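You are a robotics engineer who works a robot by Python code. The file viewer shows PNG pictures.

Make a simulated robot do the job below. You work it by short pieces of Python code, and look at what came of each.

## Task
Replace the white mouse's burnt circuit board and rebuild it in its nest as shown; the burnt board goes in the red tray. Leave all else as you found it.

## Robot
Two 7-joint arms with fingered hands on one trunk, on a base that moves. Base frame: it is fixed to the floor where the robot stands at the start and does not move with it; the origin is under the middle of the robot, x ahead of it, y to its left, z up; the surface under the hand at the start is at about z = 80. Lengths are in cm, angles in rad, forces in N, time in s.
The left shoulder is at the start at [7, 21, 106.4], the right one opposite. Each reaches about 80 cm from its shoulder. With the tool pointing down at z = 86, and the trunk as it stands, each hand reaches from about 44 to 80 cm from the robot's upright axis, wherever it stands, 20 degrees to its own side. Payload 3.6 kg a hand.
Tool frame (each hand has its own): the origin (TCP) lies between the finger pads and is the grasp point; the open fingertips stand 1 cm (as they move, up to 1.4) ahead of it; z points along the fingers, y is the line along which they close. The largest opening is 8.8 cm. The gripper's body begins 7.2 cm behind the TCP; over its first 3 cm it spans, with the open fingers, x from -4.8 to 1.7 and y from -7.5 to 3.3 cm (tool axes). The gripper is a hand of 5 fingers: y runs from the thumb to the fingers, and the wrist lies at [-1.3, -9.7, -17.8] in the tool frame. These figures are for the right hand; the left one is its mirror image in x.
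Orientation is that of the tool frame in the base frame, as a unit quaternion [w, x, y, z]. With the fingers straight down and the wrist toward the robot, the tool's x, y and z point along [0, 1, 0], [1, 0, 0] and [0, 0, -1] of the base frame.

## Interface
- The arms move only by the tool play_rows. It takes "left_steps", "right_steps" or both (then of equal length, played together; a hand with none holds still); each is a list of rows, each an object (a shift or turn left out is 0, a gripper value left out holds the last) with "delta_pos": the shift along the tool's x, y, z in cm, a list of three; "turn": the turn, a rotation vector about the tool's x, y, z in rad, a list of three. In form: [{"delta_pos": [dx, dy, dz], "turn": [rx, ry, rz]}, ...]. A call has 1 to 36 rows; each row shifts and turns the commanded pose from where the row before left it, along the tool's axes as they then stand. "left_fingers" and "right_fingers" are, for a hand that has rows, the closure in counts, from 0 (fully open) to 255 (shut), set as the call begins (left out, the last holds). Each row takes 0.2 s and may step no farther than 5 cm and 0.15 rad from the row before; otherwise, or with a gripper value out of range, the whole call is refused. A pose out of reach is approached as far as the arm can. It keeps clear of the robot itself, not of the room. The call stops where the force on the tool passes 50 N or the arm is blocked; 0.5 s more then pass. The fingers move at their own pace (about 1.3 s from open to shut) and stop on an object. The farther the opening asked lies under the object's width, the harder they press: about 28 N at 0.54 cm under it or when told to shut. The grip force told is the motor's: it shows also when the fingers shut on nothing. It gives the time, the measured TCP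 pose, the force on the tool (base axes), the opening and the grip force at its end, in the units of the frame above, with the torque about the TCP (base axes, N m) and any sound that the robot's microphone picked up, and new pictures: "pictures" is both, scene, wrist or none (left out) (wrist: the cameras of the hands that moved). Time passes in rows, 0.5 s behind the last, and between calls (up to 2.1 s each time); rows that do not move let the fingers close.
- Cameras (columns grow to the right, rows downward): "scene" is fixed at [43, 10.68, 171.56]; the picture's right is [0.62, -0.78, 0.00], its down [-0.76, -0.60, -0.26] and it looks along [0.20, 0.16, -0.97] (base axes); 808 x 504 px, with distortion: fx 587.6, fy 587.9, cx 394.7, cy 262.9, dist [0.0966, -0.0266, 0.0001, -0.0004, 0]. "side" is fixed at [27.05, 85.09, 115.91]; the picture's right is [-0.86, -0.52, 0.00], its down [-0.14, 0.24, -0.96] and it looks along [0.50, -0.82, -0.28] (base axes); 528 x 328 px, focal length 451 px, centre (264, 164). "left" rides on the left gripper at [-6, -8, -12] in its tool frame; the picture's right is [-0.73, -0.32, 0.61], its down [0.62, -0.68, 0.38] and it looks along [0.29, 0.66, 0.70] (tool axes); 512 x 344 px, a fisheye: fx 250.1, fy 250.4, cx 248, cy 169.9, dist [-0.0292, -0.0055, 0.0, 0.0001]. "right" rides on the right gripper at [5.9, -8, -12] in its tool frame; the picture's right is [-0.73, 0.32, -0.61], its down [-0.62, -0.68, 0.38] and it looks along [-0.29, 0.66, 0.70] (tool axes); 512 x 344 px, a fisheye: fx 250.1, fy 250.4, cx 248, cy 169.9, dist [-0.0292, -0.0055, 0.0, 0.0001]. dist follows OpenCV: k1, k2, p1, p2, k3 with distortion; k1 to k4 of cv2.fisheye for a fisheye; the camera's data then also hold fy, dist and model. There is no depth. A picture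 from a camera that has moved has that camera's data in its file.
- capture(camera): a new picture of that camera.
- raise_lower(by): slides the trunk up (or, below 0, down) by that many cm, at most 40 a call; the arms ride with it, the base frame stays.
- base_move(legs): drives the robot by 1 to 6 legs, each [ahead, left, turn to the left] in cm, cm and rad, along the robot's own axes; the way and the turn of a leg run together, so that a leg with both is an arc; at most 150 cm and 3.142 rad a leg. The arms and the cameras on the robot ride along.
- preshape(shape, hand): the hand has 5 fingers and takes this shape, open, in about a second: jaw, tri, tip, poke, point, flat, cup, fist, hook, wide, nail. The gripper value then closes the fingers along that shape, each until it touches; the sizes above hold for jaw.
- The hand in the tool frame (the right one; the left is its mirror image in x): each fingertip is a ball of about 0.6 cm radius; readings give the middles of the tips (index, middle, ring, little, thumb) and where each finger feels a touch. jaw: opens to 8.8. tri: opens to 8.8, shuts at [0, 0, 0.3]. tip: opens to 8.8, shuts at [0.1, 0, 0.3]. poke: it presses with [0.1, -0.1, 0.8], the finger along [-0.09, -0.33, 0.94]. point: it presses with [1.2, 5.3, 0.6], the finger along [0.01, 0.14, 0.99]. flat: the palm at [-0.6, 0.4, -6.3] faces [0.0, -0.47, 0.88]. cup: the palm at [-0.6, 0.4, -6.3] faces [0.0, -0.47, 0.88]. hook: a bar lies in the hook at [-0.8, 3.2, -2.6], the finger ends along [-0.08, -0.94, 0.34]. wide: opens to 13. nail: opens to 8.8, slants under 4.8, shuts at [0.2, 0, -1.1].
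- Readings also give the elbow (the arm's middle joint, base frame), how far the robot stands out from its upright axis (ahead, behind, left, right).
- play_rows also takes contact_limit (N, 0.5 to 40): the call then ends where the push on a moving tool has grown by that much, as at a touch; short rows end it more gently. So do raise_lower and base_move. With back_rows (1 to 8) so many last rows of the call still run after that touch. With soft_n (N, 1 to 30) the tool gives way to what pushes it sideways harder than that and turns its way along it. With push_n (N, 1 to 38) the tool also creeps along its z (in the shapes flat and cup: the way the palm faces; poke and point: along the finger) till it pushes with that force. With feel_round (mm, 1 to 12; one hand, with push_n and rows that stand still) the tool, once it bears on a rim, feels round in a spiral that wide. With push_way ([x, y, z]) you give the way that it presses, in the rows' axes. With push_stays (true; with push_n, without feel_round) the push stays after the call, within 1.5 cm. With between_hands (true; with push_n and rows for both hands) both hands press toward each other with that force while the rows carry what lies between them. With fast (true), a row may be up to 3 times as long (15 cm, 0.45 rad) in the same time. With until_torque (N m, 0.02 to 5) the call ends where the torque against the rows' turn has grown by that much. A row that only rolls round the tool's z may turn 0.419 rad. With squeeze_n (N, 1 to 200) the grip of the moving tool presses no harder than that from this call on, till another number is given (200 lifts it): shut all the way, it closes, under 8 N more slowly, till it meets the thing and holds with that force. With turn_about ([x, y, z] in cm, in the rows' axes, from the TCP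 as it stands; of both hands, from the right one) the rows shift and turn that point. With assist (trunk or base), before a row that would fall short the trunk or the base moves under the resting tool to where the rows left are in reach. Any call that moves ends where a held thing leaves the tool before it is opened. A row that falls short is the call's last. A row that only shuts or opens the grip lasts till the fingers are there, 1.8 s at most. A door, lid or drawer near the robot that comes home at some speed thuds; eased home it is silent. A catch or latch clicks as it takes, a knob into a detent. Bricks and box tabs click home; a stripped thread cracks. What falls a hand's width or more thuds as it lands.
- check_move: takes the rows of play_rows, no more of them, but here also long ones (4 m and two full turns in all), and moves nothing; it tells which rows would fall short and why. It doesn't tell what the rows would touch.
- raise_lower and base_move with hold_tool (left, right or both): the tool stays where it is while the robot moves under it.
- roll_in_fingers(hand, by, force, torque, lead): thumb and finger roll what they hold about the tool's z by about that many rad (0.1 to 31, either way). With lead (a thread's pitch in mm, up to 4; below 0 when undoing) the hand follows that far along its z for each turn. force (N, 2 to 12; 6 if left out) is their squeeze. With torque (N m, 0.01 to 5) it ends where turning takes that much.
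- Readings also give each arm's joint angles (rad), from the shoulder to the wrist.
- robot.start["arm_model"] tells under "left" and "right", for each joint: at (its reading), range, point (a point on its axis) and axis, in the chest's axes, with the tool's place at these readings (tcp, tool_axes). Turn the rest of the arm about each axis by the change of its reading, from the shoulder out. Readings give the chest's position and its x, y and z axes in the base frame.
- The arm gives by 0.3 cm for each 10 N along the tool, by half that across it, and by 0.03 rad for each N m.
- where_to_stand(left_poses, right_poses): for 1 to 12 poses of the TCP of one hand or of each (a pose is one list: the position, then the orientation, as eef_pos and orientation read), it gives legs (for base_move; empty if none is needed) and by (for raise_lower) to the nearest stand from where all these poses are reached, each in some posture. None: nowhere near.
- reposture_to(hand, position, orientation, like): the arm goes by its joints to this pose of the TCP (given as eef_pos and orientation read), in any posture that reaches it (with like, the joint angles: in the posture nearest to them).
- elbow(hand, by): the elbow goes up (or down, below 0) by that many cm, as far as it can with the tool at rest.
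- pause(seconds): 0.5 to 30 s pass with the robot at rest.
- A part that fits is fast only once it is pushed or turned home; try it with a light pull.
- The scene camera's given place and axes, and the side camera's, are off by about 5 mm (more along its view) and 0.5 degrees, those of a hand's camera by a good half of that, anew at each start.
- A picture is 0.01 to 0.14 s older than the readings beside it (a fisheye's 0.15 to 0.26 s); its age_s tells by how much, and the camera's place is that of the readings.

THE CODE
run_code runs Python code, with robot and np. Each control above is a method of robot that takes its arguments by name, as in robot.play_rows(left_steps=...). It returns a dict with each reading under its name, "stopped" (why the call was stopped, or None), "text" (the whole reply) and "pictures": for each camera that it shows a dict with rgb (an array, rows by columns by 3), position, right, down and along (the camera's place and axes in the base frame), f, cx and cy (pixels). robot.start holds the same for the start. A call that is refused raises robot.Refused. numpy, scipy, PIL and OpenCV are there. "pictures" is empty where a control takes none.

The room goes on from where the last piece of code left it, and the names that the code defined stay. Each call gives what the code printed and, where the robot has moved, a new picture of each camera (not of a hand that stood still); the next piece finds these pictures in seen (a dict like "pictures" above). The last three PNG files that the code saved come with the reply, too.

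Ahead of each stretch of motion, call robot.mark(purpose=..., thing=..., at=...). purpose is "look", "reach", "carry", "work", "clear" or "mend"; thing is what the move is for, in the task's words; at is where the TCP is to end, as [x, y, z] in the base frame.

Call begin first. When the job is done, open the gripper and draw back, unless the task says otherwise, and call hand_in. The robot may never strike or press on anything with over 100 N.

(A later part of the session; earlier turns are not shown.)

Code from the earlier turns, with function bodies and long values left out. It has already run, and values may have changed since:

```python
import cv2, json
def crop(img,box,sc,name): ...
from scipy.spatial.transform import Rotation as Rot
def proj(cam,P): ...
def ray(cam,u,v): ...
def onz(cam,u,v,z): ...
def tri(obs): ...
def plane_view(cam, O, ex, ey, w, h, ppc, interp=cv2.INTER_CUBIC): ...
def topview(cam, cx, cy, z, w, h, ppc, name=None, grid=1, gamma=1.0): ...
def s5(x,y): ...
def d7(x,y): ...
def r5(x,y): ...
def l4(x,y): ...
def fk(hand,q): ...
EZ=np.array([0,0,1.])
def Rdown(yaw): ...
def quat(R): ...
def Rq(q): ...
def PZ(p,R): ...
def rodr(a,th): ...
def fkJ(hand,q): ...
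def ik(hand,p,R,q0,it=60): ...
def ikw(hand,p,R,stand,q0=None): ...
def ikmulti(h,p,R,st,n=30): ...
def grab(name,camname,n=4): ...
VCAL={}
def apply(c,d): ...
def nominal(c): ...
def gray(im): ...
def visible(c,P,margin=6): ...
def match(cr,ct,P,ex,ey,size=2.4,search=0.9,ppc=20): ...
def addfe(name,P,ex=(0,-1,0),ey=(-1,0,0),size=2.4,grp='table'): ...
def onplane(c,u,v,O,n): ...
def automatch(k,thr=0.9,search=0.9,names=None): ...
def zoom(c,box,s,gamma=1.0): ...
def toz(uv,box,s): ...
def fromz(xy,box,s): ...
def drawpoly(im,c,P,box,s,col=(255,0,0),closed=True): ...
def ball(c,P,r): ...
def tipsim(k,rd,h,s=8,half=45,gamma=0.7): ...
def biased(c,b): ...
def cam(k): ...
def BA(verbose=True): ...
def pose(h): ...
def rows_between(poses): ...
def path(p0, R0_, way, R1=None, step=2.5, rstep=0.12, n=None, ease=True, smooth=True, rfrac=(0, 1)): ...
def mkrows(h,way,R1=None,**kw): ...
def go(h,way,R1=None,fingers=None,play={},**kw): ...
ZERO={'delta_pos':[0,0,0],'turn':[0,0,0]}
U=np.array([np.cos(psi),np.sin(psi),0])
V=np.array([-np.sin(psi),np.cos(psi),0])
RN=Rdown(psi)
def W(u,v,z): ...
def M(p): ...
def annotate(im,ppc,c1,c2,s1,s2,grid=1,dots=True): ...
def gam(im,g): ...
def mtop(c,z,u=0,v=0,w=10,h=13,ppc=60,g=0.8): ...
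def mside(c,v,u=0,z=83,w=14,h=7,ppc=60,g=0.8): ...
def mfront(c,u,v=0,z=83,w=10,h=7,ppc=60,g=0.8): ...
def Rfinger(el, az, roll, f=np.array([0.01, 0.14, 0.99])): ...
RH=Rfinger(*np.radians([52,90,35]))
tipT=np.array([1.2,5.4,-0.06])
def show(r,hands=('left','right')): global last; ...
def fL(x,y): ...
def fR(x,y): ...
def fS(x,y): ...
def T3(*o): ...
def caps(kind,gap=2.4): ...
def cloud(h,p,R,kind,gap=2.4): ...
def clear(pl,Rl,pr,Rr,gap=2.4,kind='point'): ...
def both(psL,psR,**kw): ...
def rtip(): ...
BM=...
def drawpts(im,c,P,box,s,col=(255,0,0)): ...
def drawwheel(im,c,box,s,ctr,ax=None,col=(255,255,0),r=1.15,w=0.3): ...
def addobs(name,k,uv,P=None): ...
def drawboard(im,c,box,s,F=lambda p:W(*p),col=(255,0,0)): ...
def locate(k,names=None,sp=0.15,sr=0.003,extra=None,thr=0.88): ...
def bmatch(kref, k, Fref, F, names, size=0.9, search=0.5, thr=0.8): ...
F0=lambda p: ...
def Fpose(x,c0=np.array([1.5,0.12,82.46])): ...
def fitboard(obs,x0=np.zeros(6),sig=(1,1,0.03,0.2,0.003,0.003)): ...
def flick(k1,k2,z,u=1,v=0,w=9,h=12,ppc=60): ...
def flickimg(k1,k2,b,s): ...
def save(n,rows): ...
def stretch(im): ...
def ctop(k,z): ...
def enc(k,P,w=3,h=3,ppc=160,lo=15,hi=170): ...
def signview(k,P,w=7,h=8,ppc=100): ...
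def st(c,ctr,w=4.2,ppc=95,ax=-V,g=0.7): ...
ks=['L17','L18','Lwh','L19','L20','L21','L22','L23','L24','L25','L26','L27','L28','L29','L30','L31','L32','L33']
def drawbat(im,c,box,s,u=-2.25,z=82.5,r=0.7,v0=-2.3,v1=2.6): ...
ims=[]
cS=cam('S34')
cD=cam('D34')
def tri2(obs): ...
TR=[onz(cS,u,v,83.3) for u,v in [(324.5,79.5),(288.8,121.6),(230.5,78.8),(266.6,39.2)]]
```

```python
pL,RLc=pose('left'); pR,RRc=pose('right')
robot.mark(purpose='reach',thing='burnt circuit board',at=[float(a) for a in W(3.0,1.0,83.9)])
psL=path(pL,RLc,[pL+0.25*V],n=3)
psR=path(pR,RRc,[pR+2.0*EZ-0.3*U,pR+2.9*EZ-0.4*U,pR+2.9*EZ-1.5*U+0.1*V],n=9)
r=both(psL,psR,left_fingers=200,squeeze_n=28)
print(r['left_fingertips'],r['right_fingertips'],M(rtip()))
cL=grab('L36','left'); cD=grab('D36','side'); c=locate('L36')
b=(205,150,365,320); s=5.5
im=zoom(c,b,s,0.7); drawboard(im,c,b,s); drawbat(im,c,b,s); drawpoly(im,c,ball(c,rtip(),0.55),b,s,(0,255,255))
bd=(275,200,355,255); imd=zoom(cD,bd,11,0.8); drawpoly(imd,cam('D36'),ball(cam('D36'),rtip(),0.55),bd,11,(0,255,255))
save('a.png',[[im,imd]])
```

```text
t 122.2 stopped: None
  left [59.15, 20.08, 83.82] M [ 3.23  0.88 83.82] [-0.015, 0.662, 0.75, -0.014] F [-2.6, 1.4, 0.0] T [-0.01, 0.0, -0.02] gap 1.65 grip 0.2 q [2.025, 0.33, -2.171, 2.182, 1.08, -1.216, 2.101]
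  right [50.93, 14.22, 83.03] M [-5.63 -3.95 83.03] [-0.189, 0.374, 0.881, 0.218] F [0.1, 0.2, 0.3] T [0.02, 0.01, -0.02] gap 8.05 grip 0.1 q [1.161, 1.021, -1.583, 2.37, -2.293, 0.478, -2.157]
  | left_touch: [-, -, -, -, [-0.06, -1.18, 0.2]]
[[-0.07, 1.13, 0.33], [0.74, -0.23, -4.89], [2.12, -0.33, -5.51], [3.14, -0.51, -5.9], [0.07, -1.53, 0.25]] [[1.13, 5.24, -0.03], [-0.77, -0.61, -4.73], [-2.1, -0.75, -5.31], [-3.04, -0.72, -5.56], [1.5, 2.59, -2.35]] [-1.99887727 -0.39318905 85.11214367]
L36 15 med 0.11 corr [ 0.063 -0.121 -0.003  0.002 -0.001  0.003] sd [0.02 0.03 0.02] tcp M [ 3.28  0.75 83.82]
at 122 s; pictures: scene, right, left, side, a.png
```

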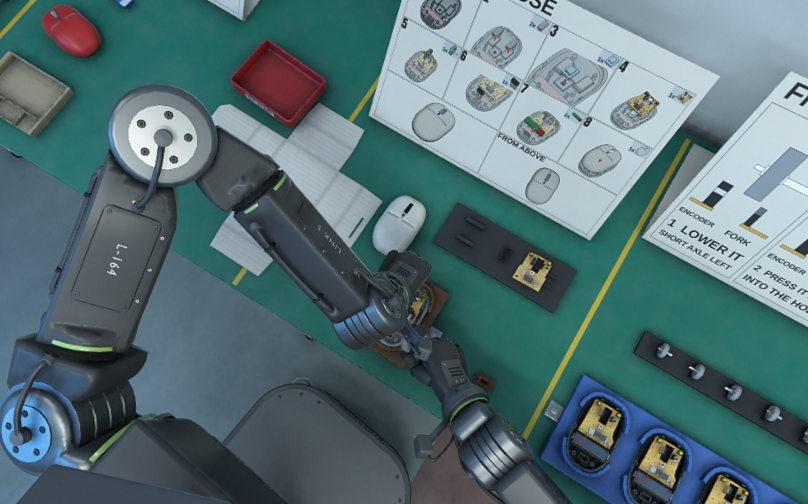

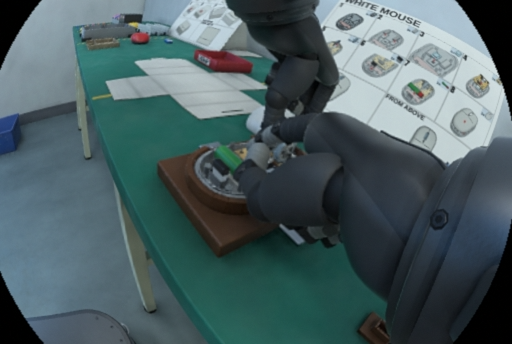

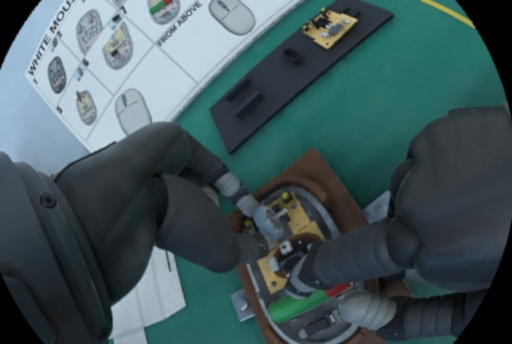

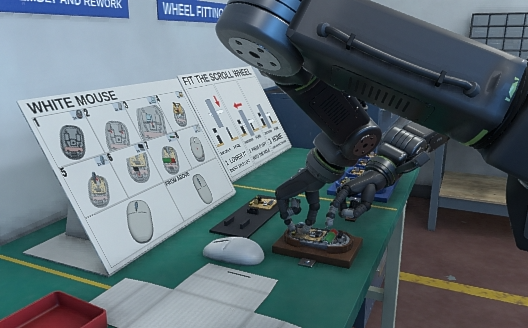

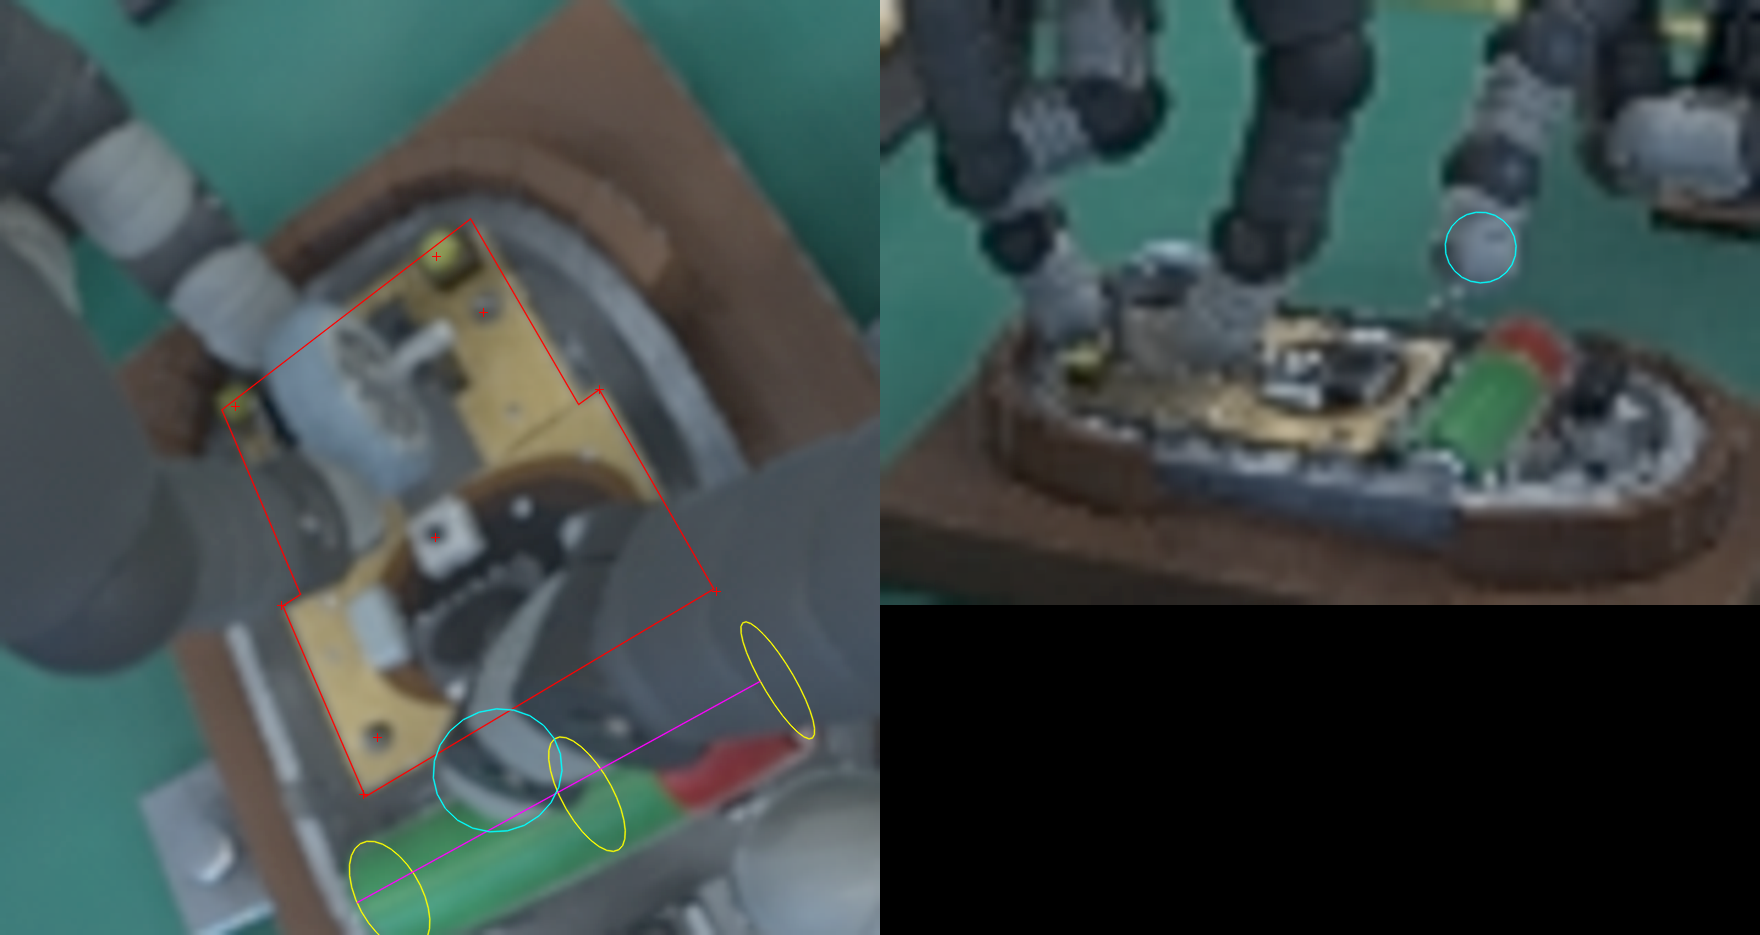

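```python
pR,RRc=pose('right'); tgt=W(-2.32,-0.25,83.62); d=tgt-rtip(); dh=d.copy(); dh[2]=0
robot.mark(purpose='work',thing='mouse base (hold it down at the battery)',at=[float(a) for a in pR+d])
rows=rows_between(path(pR,RRc,[pR+dh*1.3-0.5*EZ,pR+dh*1.3+d[2]*EZ-0.5*EZ],n=8))
r=robot.play_rows(right_steps=rows,contact_limit=3); show(r); print(M(rtip()))
pR,RRc=pose('right')
r=robot.play_rows(right_steps=[dict(ZERO)]*8,push_n=14,push_way=[float(a) for a in RRc.T@-EZ],push_stays=True); show(r); print(M(rtip()))
cL=grab('L37','left'); cD=grab('D37','side'); c=locate('L37')
im=zoom(c,b,s,0.7); drawboard(im,c,b,s); drawbat(im,c,b,s); drawpoly(im,c,ball(c,rtip(),0.55),b,s,(0,255,255))
imd=zoom(cD,bd,11,0.8); drawpoly(imd,cam('D37'),ball(cam('D37'),rtip(),0.55),bd,11,(0,255,255))
save('a.png',[[im,imd]])
```

```text
t 124.2 stopped: stopped in row 8 (right hand): the force on the tool changed by as much as was asked; the commanded pose now lies on the row's line, as far along as the tool got
  left [59.13, 20.09, 83.79] M [ 3.21  0.89 83.79] [-0.015, 0.662, 0.75, -0.014] F [-2.0, 1.5, 0.2] T [0.03, 0.0, -0.01] gap 1.67 grip 0.1 q [2.025, 0.33, -2.171, 2.182, 1.079, -1.216, 2.101]
  right [50.58, 14.5, 81.71] M [-5.95 -3.63 81.71] [-0.189, 0.373, 0.882, 0.219] F [0.4, 0.0, 3.0] T [0.1, -0.08, -0.02] gap 0.03 grip 0.0 q [1.103, 1.012, -1.576, 2.361, -2.361, 0.469, -2.14]
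  | left_touch: [-, -, -, -, [-0.06, -1.26, 0.03]]
  | right_touch: [[1.02, 5.13, 0.35], -, -, -, -]
  | stopped in row 8 (right hand): the force on the tool changed by as much as was asked; the commanded pose now lies on the row's line, as far along as the tool got
[-2.32400667e+00 -6.83853727e-02  8.38040722e+01]
t 126.5 stopped: None
  left [59.11, 20.08, 83.83] M [ 3.19  0.88 83.83] [-0.015, 0.662, 0.749, -0.013] F [-1.6, 1.4, 0.1] T [0.01, 0.02, 0.01] gap 1.47 grip 0.2 q [2.023, 0.33, -2.173, 2.18, 1.079, -1.216, 2.1]
  right [50.58, 14.41, 81.32] M [-5.96 -3.72 81.32] [-0.186, 0.37, 0.881, 0.228] F [-0.5, -0.5, 13.8] T [0.54, -0.41, 0.0] gap 0.03 grip 0.0 q [1.075, 1.018, -1.574, 2.349, -2.391, 0.435, -2.147]
  | left_mean force: [-2.27, 1.7, 0.07]
  | left_touch: [-, -, -, -, [-0.22, -1.21, 0.25]]
  | right_mean force: [0.32, -0.97, 9.14]
  | right_still pressing with: 14
  | right_touch: [[1.15, 5.4, 0.02], -, -, -, -]
[-2.36380783 -0.18574315 83.51684825]
L37 16 med 0.14 corr [ 0.052 -0.057 -0.075  0.    -0.002  0.002] sd [0.01 0.01 0.02] tcp M [ 3.23  0.82 83.75]
at 127 s; pictures: scene, right, side, a.png
```

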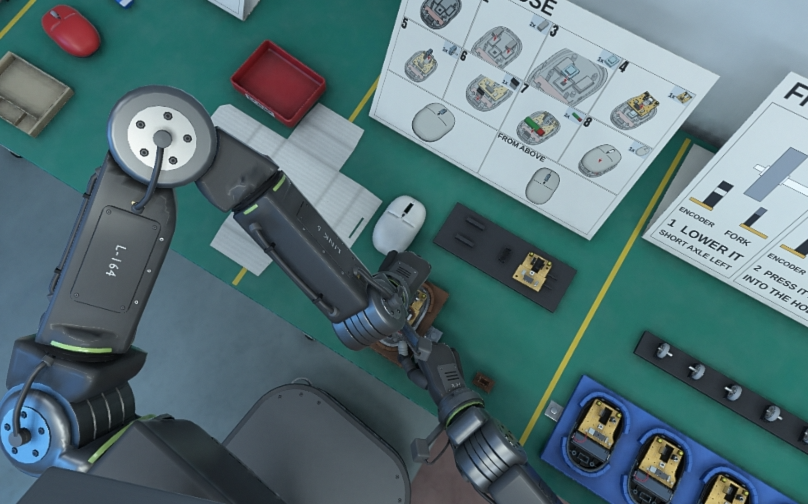

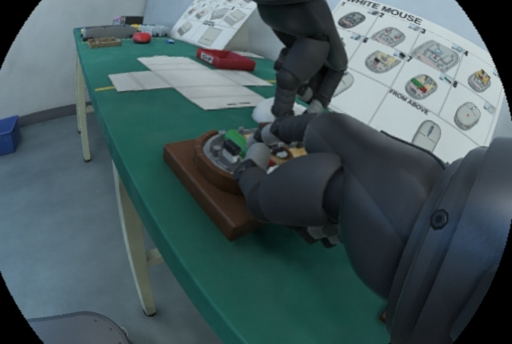

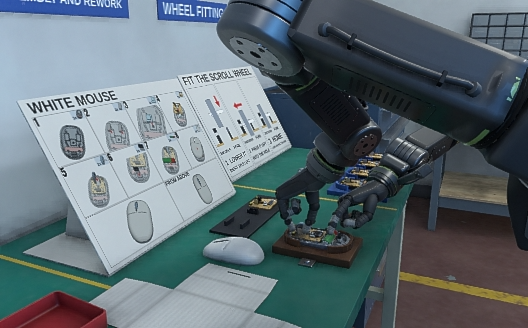

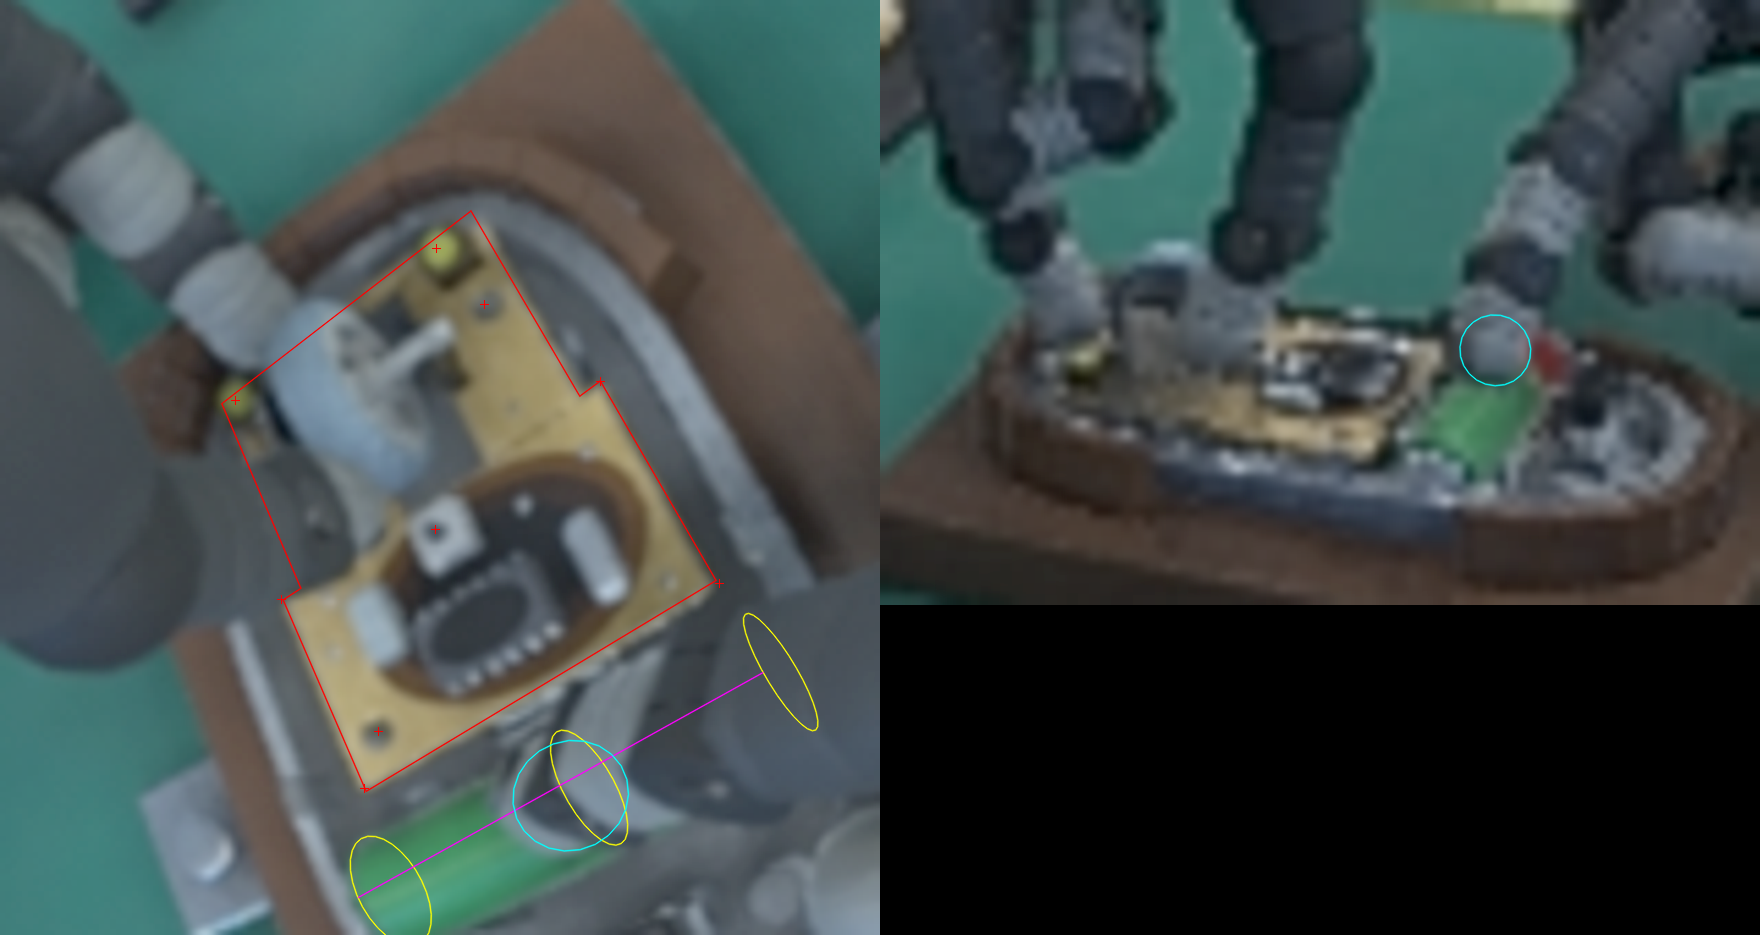

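```python
pL,RLc=pose('left'); d=W(3.0,0.98,83.55)-c['tcp']; dh=d.copy(); dh[2]=0
robot.mark(purpose='reach',thing='burnt circuit board',at=[float(a) for a in pL+d])
rows=rows_between(path(pL,RLc,[pL+dh*1.3,pL+dh*1.3+d[2]*1.3*EZ],n=4))
r=robot.play_rows(left_steps=rows,contact_limit=5); show(r,('left',))
cL=grab('L38','left'); c=locate('L38'); print(r['left_fingertips'])
for i in (0,4): print(M(c['tcp']+c['Rt']@np.array(r['left_fingertips'][i])).round(2))
cD=grab('D38','side')
im=zoom(c,b,s,0.7); drawboard(im,c,b,s)
save('a.png',[[im,zoom(cD,bd,11,0.8)]])
```

```text
t 128.0 stopped: None
  left [58.85, 20.19, 83.61] M [ 2.94  1.02 83.61] [-0.015, 0.662, 0.749, -0.014] F [2.1, 0.8, 3.3] T [0.0, -0.06, 0.02] gap 1.8 grip 0.0 q [2.019, 0.33, -2.173, 2.192, 1.07, -1.223, 2.114]
  | left_touch: [[0.13, 1.03, 0.6], -, -, -, [-0.37, -1.16, 0.11]]
  | right_still pressing with: 14
  | right_touch: [[1.01, 5.27, 0.22], -, -, -, -]
L38 15 med 0.16 corr [-0.015 -0.071  0.001  0.001 -0.004  0.003] sd [0.01 0.01 0.02] tcp M [ 2.92  0.96 83.61]
[[-0.07, 1.13, 0.33], [0.74, -0.23, -4.89], [2.12, -0.33, -5.51], [3.14, -0.51, -5.9], [-0.14, -1.32, 0.14]]
[ 4.04  0.89 83.24]
[ 1.6   0.81 83.52]
at 128 s; pictures: scene, left, side, a.png
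```

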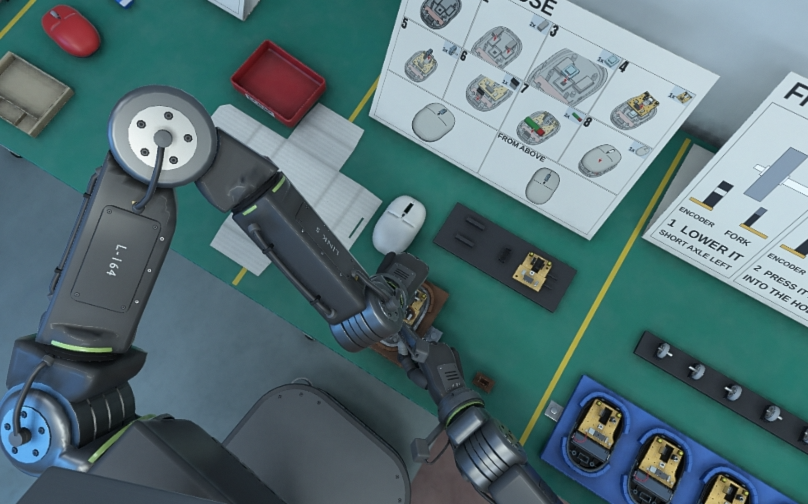

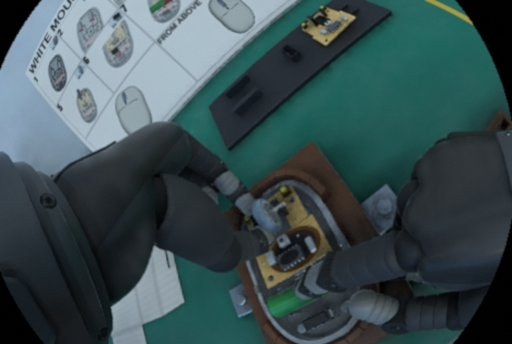

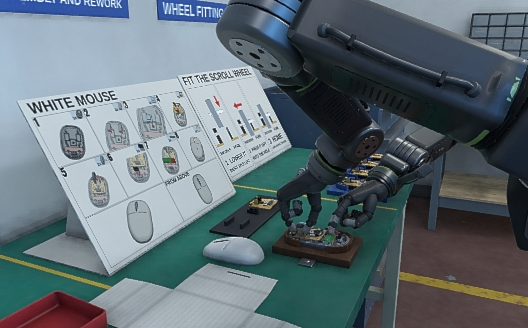

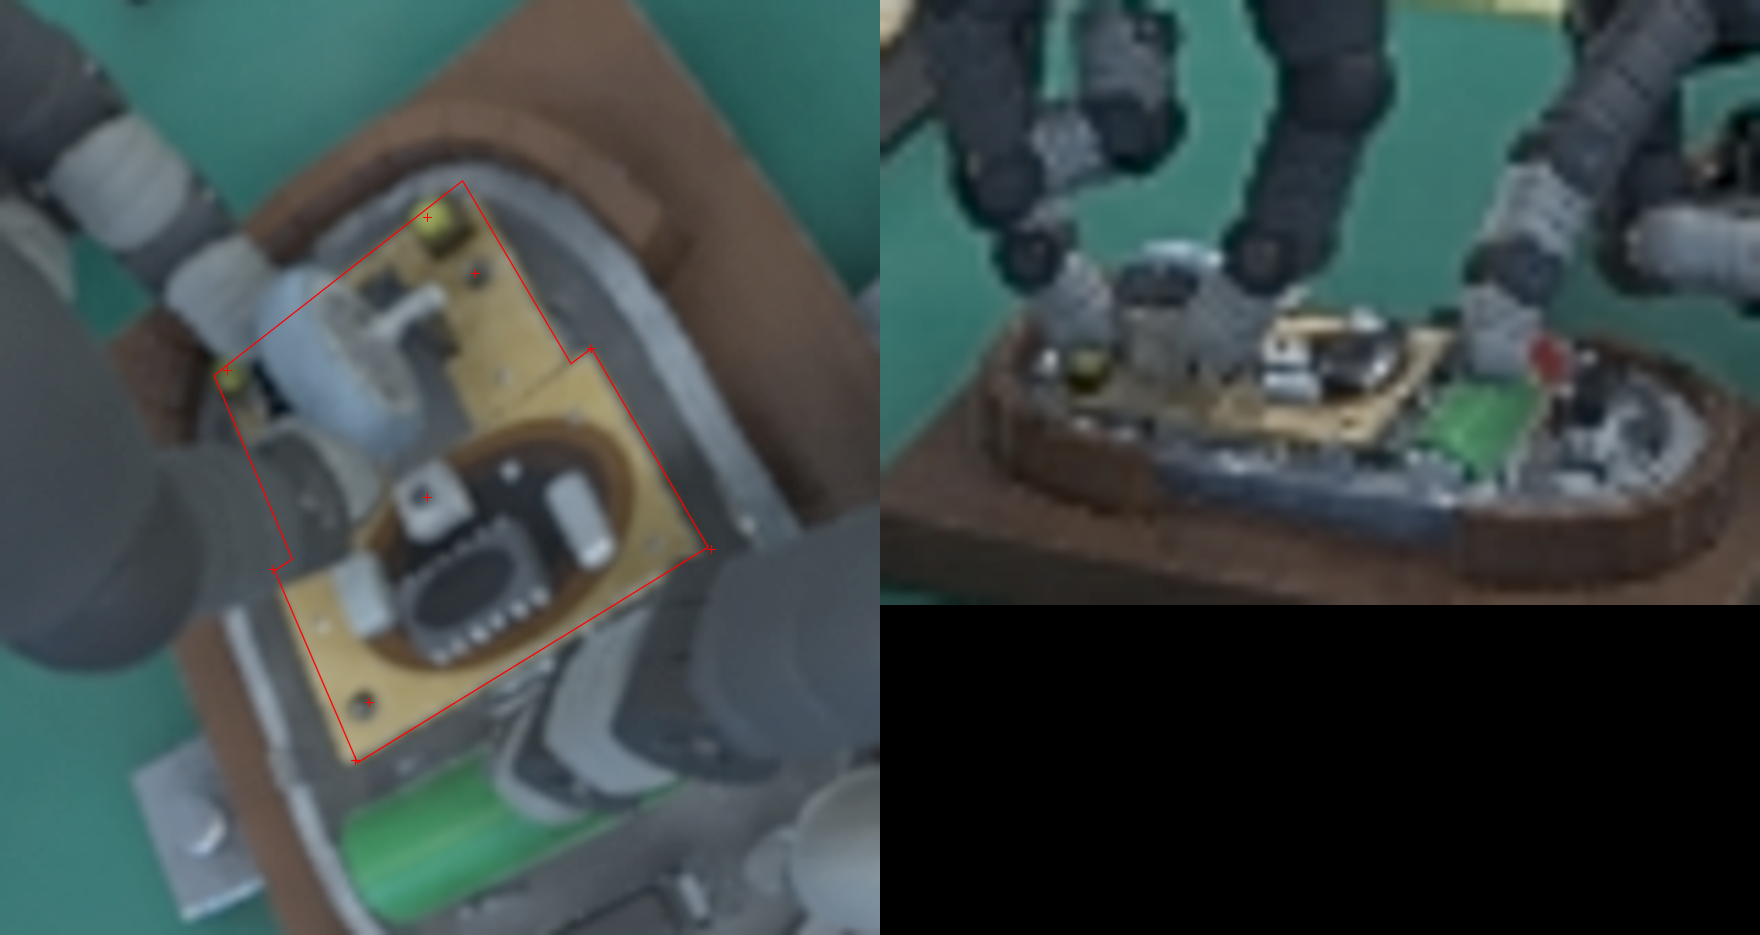

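```python
pL,RLc=pose('left')
robot.mark(purpose='work',thing='burnt circuit board',at=[float(a) for a in pL+1.2*EZ])
rows=rows_between(path(pL,RLc,[pL+0.12*EZ+0.06*U],n=1))+[dict(ZERO)]*3
r=robot.play_rows(left_steps=rows,left_fingers=255,squeeze_n=12); show(r,('left',)); print(r['left_fingertips'])
cL=grab('L39','left'); c=locate('L39'); cD=grab('D39','side')
im1=zoom(c,b,4.5,0.7); drawboard(im1,c,b,4.5); d1=zoom(cD,bd,11,0.8)
ims=[[im1,d1]]
if 0.6<r['left_finger_gap']<1.5:
    pL,RLc=pose('left')
    r=robot.play_rows(left_steps=rows_between(path(pL,RLc,[pL+1.2*EZ],n=7)),contact_limit=7); show(r)
    cL=grab('L40','left'); c=locate('L40'); cD=grab('D40','side')
    im=zoom(c,b,4.5,0.7); drawboard(im,c,b,4.5); ims.append([im,zoom(cD,bd,11,0.8)])
save('a.png',ims)
```

```text
t 130.4 stopped: None
  left [58.79, 20.12, 83.75] M [ 2.88  0.96 83.75] [-0.015, 0.662, 0.749, -0.014] F [-0.1, 0.0, 1.0] T [0.01, 0.0, 0.0] gap 1.23 grip 6.4 q [2.021, 0.332, -2.171, 2.197, 1.072, -1.227, 2.115]
  | left_mean force: [-0.39, -0.47, 1.03]
  | left_touch: [[-0.15, 0.66, 0.44], -, -, -, [-0.04, -0.63, 0.22]]
  | right_mean force: [0.51, 1.83, 14.97]
  | right_still pressing with: 14
  | right_touch: [[1.06, 5.11, 0.13], -, -, -, -]
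[[-0.15, 0.81, 0.22], [0.74, -0.23, -4.89], [2.12, -0.38, -5.35], [3.14, -0.51, -5.9], [-0.02, -0.95, 0.16]]
L39 15 med 0.13 corr [-0.095  0.083 -0.054  0.    -0.003  0.003] sd [0.01 0.01 0.02] tcp M [ 2.79  1.06 83.7 ]
t 132.5 stopped: None
  left [58.78, 20.19, 85.08] M [ 2.87  1.03 85.08] [-0.015, 0.662, 0.749, -0.014] F [-0.1, 0.3, 0.6] T [0.02, -0.02, 0.02] gap 0.83 grip 8.1 q [2.047, 0.344, -2.149, 2.199, 1.11, -1.232, 2.087]
  right [50.54, 14.48, 81.44] M [-5.99 -3.65 81.44] [-0.187, 0.368, 0.882, 0.23] F [-0.4, 1.1, 14.1] T [0.53, -0.46, 0.09] gap 0.03 grip 0.0 q [1.084, 1.016, -1.574, 2.351, -2.381, 0.438, -2.15]
  | left_touch: [[-0.15, 0.4, 0.36], -, -, -, [-0.13, -0.59, 0.12]]
  | right_still pressing with: 14
  | right_touch: [[0.99, 5.08, 0.34], -, -, -, -]
L40 17 med 0.10 corr [-0.026 -0.142 -0.114  0.001 -0.003  0.003] sd [0.01 0.01 0.02] tcp M [ 2.83  0.9  84.97]
at 132 s; pictures: scene, left, side, a.png
```

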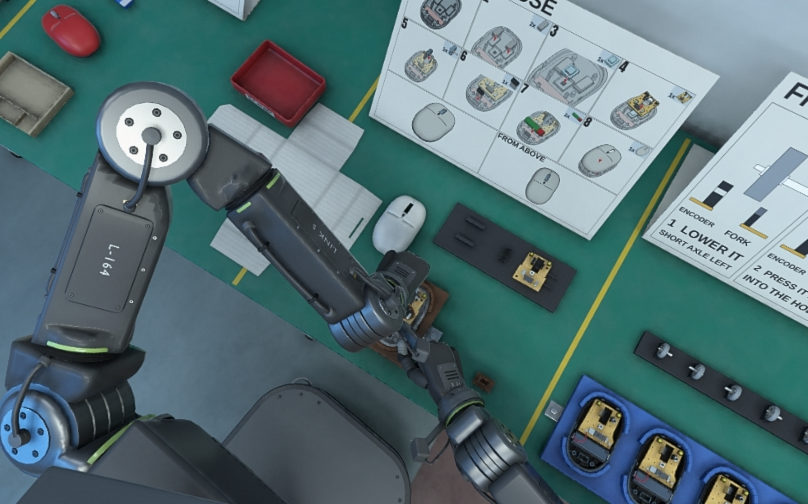

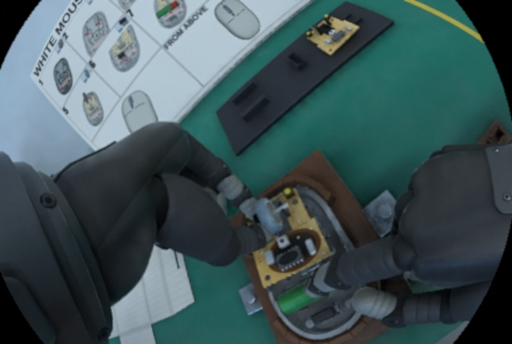

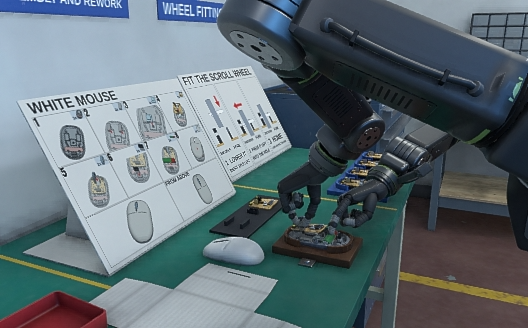

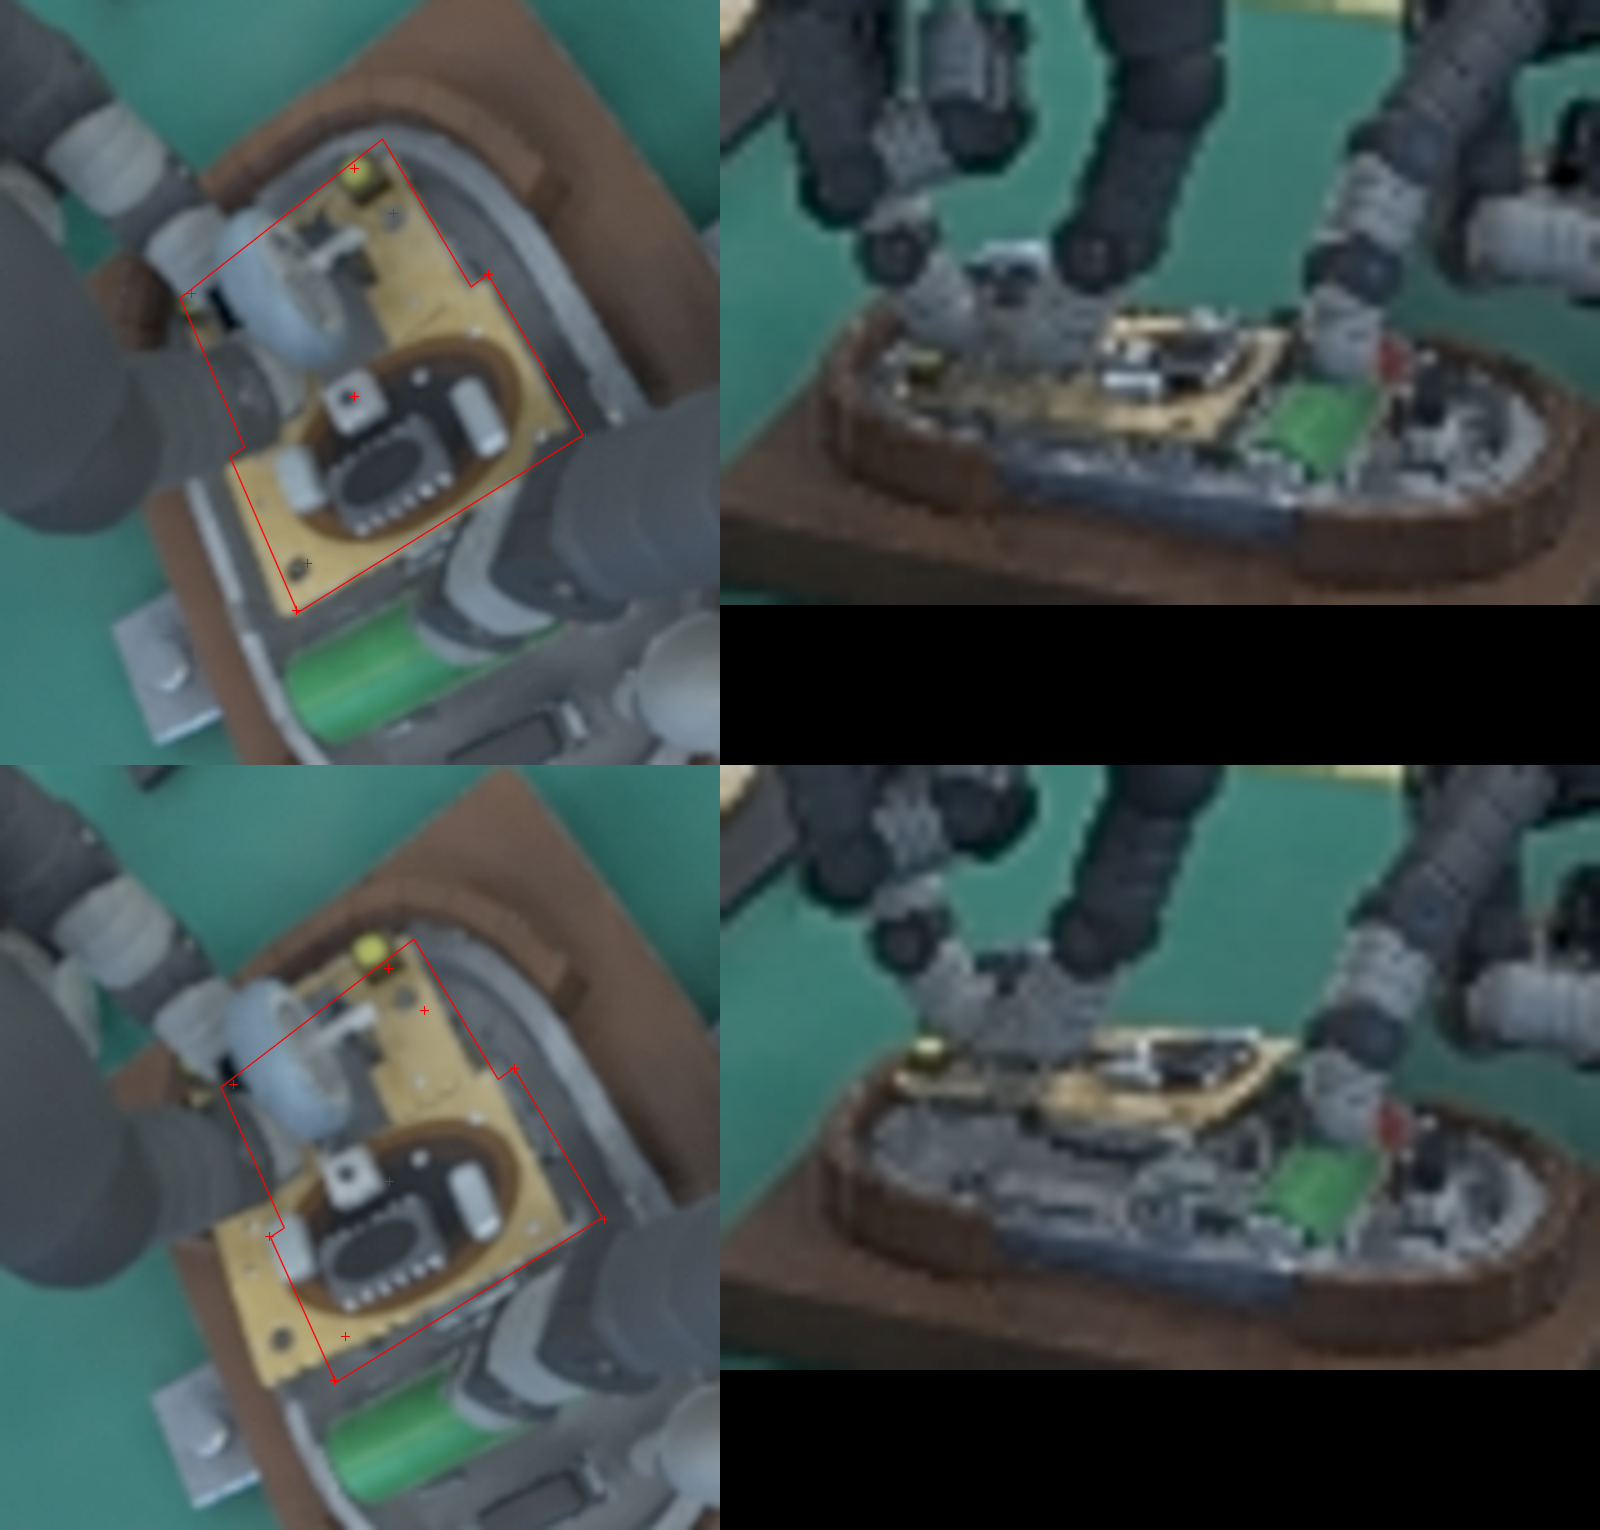

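```python
print(last['left_fingertips'])
xb=np.array([0,0,1.3,0,0,0.])
for it in range(3):
    o=bmatch('L37','L40',F0,Fpose(xb),['bR','pFR','pRL','dpi','RL','RR'],thr=0.7) if 'RL' in BM else None
    xb=fitboard({'L40':o},xb,sig=(1,1,1,0.3,0.3,0.3))
print(BM)
c=cam('L40'); im=zoom(c,b,5.5,0.7); drawboard(im,c,b,5.5,Fpose(xb))
cD=cam('D40'); imd=zoom(cD,bd,11,0.8); drawboard(imd,cD,bd,11,Fpose(xb))
F=Fpose(xb)
for cc,ii,bb,ss in((c,im,b,5.5),(cD,imd,bd,11)):
    drawpoly(ii,cc,[F(p) for p in[(2.25,1.05,82.46),(3.35,1.05,82.46),(3.35,1.05,83.66),(2.25,1.05,83.66)]],bb,ss,(255,0,255))
    for i in (0,4): drawpoly(ii,cc,ball(cc,c['tcp']+c['Rt']@np.array(last['left_fingertips'][i]),0.5),bb,ss,(0,255,255))
def toboard(x,P,c0=np.array([1.5,0.12,82.46])):
    Rm=Rot.from_rotvec([x[4],x[5],x[3]]).as_matrix(); return c0+Rm.T@(M(P)-c0-x[:3])
for i in (0,4): print(toboard(xb,c['tcp']+c['Rt']@np.array(last['left_fingertips'][i])).round(2))
cR=grab('R40','right')
save('a.png',[[im,imd]]); save('b.png',[[zoom(cR,(200,80,340,180),9,0.7)]])
```

```text
[[-0.14, 0.73, 0.27], [0.74, -0.23, -4.89], [2.12, -0.38, -5.35], [3.14, -0.51, -5.9], [-0.02, -0.95, 0.16]]
board [-0.201 -0.143  1.61   0.012  0.211  0.087] sd [0.019 0.018 0.04  0.005 0.023 0.015] res 1.54 {'L40': ['bR', 'pFR', 'pRL', 'dpi', 'RL', 'RR']}
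board [-0.219 -0.161  1.641  0.009  0.217  0.083] sd [0.019 0.018 0.04  0.005 0.023 0.016] res 1.52 {'L40': ['bR', 'pFR', 'pRL', 'dpi', 'RL', 'RR']}
board [-0.225 -0.16   1.65   0.012  0.227  0.084] sd [0.019 0.018 0.04  0.005 0.023 0.015] res 1.48 {'L40': ['bR', 'pFR', 'pRL', 'dpi', 'RL', 'RR']}
{'RR': (np.float64(-1.0890589977962883), np.float64(-2.1702223522162982), np.float64(82.40138468231908)), 'RL': (np.float64(-1.026411714141476), np.float64(2.4084337038332557), np.float64(82.47734567307201)), 'sL': (np.float64(1.501207647452318), np.float64(2.3986956404623703), np.float64(82.49908317449666)), 'sR': (1.5, -2.17, 82.45), 'bR': (np.float64(3.7506122748153965), np.float64(-1.4620911060696482), np.float64(83.01468412796704)), 'bL': (np.float64(3.794365595510821), np.float64(1.6401180204300472), np.float64(82.9949452744837)), 'dpi': (np.float64(1.0274777607225878), np.float64(0.11737143731545979), np.float64(82.85602506676753)), 'pRL': (np.float64(-0.5188502231225172), np.float64(1.9371068680346986), np.float64(82.50630533330259)), 'pFR': (np.float64(3.1208533681518267), np.float64(-1.464175444572041), np.float64(82.44172129975217))}
[ 3.74  1.02 83.01]
[ 2.06  1.17 83.02]
at 132 s; pictures: a.png, b.png
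```

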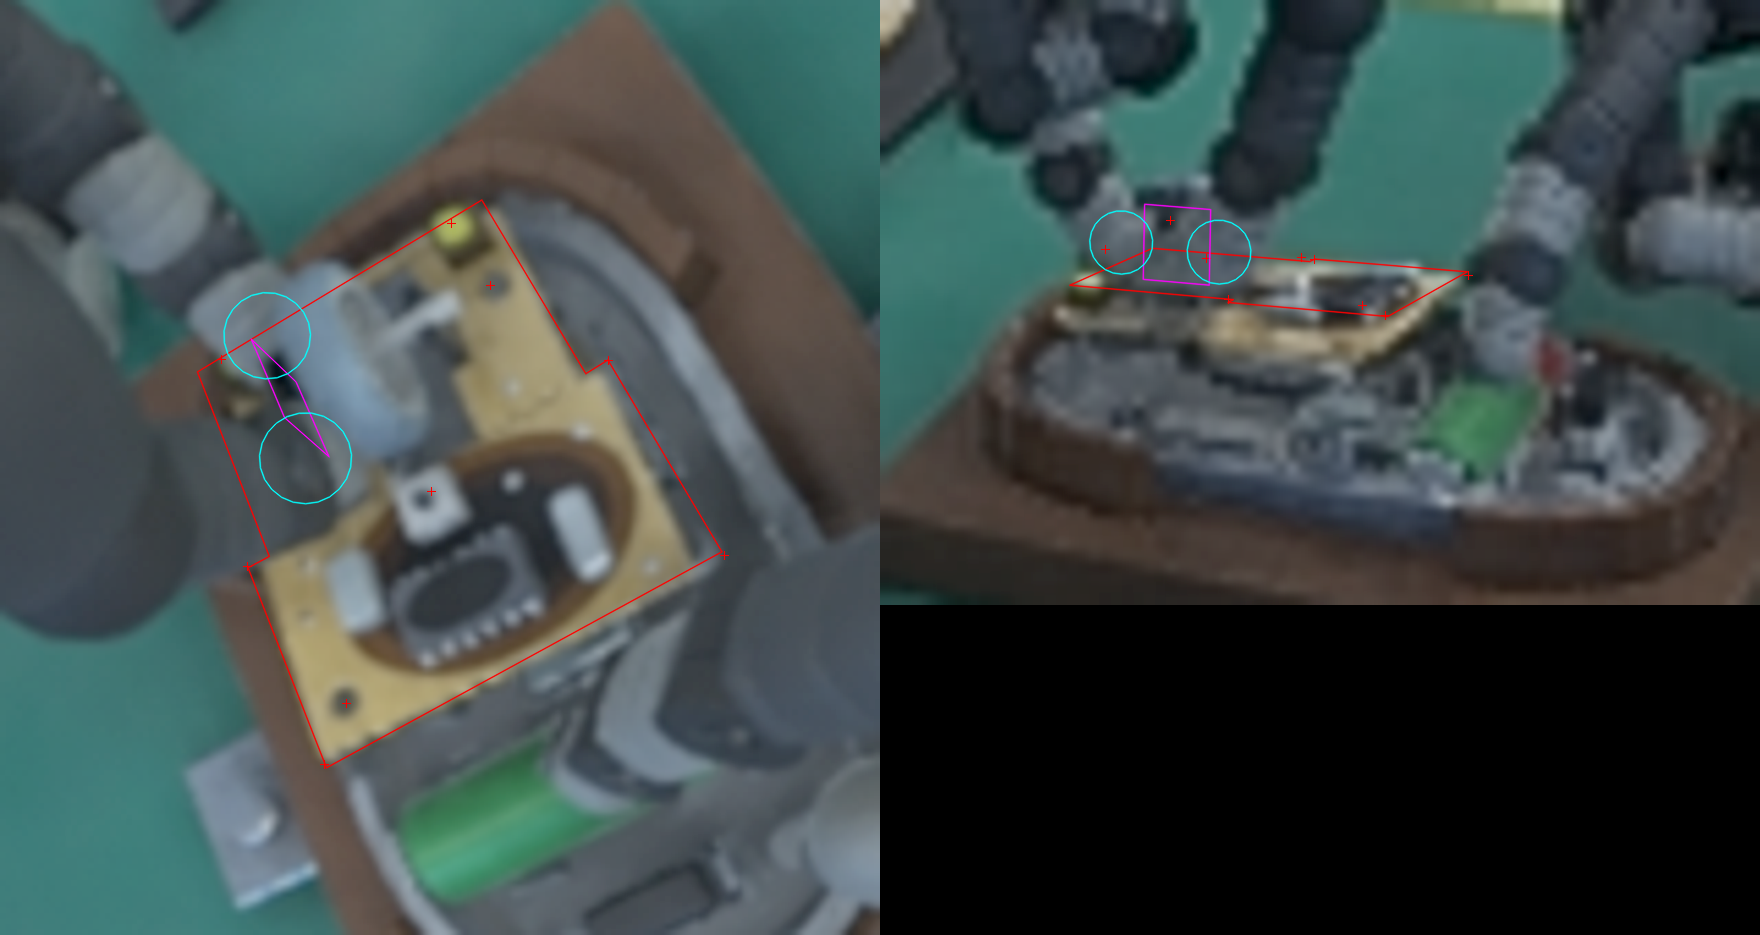

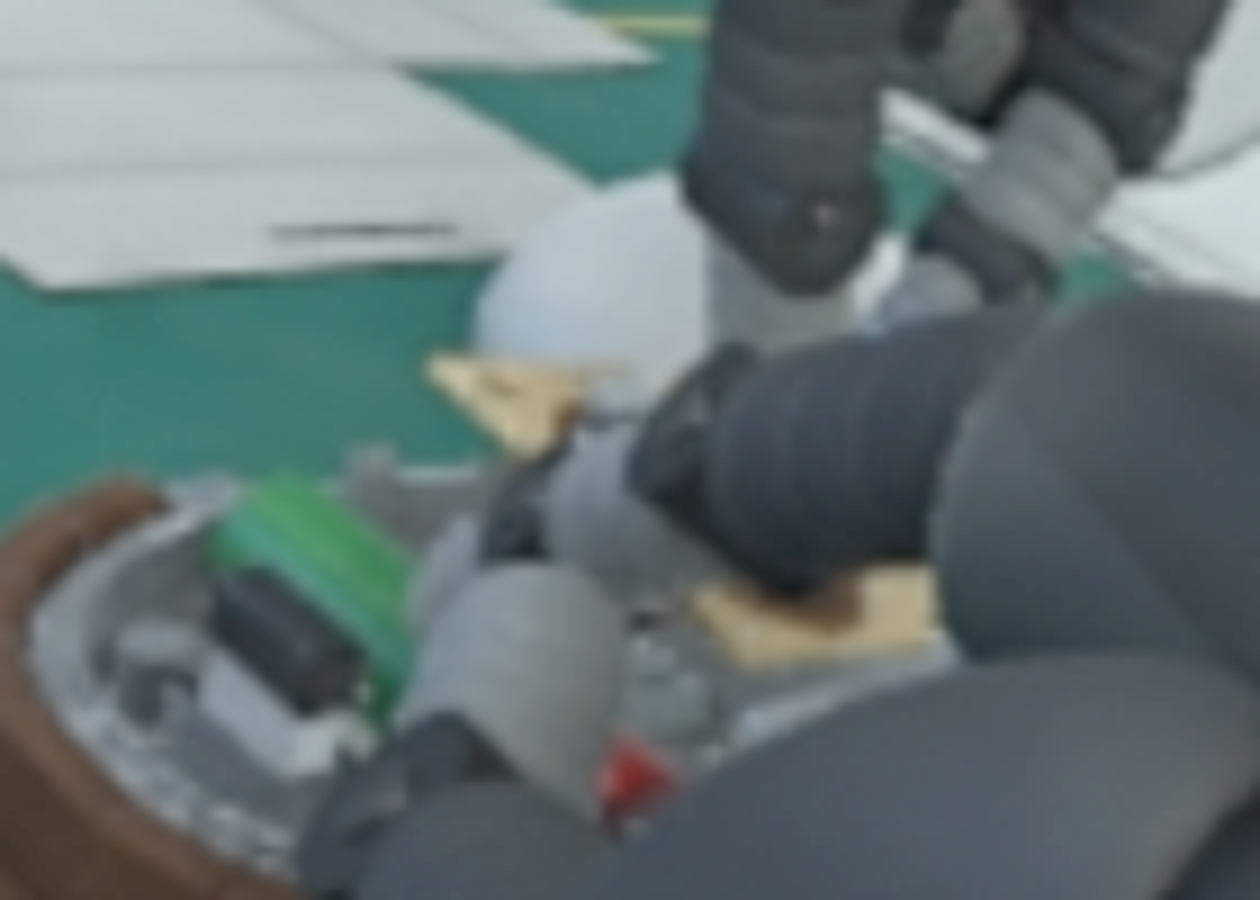

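```python
def fitpts(obs,x0,sig=(1,1,1,0.3,0.3,0.3),verbose=True): return fitboard(obs,x0,sig)
BM['FL']=(4.2,2.13,82.46); BM['FR']=(4.2,-1.89,82.46)
xh=fitboard({'L40':o,'D40':{'RL':np.array([318.6,232.0]),'RR':np.array([327.7,224.2]),'FL':np.array([290.6,228.1])}},[0,0,1.3,0,0,0],sig=(1,1,1,0.3,0.3,0.3))
for i in (0,4): print(toboard(xh,c['tcp']+c['Rt']@np.array(last['left_fingertips'][i])).round(2))
xn=np.array([15.4,-14.35,-1.3,0,0,0]); ims=[]
cS=grab('S40','scene')
for k in ['L40','S40','R1','R18','D16']:
    cc=cam(k); P=Fpose(xn)((1.5,0.12,82.6)); uv=proj(cc,P)[0]; hw=int(4.2*cc['f']/np.linalg.norm(P-cc['position'])); box=(int(uv[0])-hw,int(uv[1])-hw,int(uv[0])+hw,int(uv[1])+hw); ss=300/hw
    im=zoom(cc,box,ss,0.9); drawboard(im,cc,box,ss,Fpose(xn)); ims.append(im); print(k,box,ss)
save('a.png',[ims[:3],ims[3:]])
print([M(onz(cam('S40'),u,v,79.9)).round(1) for u,v in [(370,116),(590,239)]])
```

```text
board [-0.151 -0.091  1.427 -0.008  0.142  0.086] sd [0.011 0.011 0.023 0.004 0.011 0.008] res 3.04 {'L40': ['bR', 'pFR', 'pRL', 'dpi', 'RL', 'RR'], 'D40': ['RL', 'RR', 'FL']}
[ 3.63  0.99 83.31]
[ 1.94  1.09 83.33]
L40 (292, -9, 366, 65) 8.108108108108109
S40 (509, 244, 559, 294) 12.0
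R1 (141, 190, 211, 260) 8.571428571428571
R18 (400, 166, 466, 232) 9.090909090909092
D16 (243, 182, 281, 220) 15.789473684210526
[array([26.5, 22.6, 79.9]), array([ 26.6, -19.4,  79.9])]
at 132 s; pictures: a.png
```

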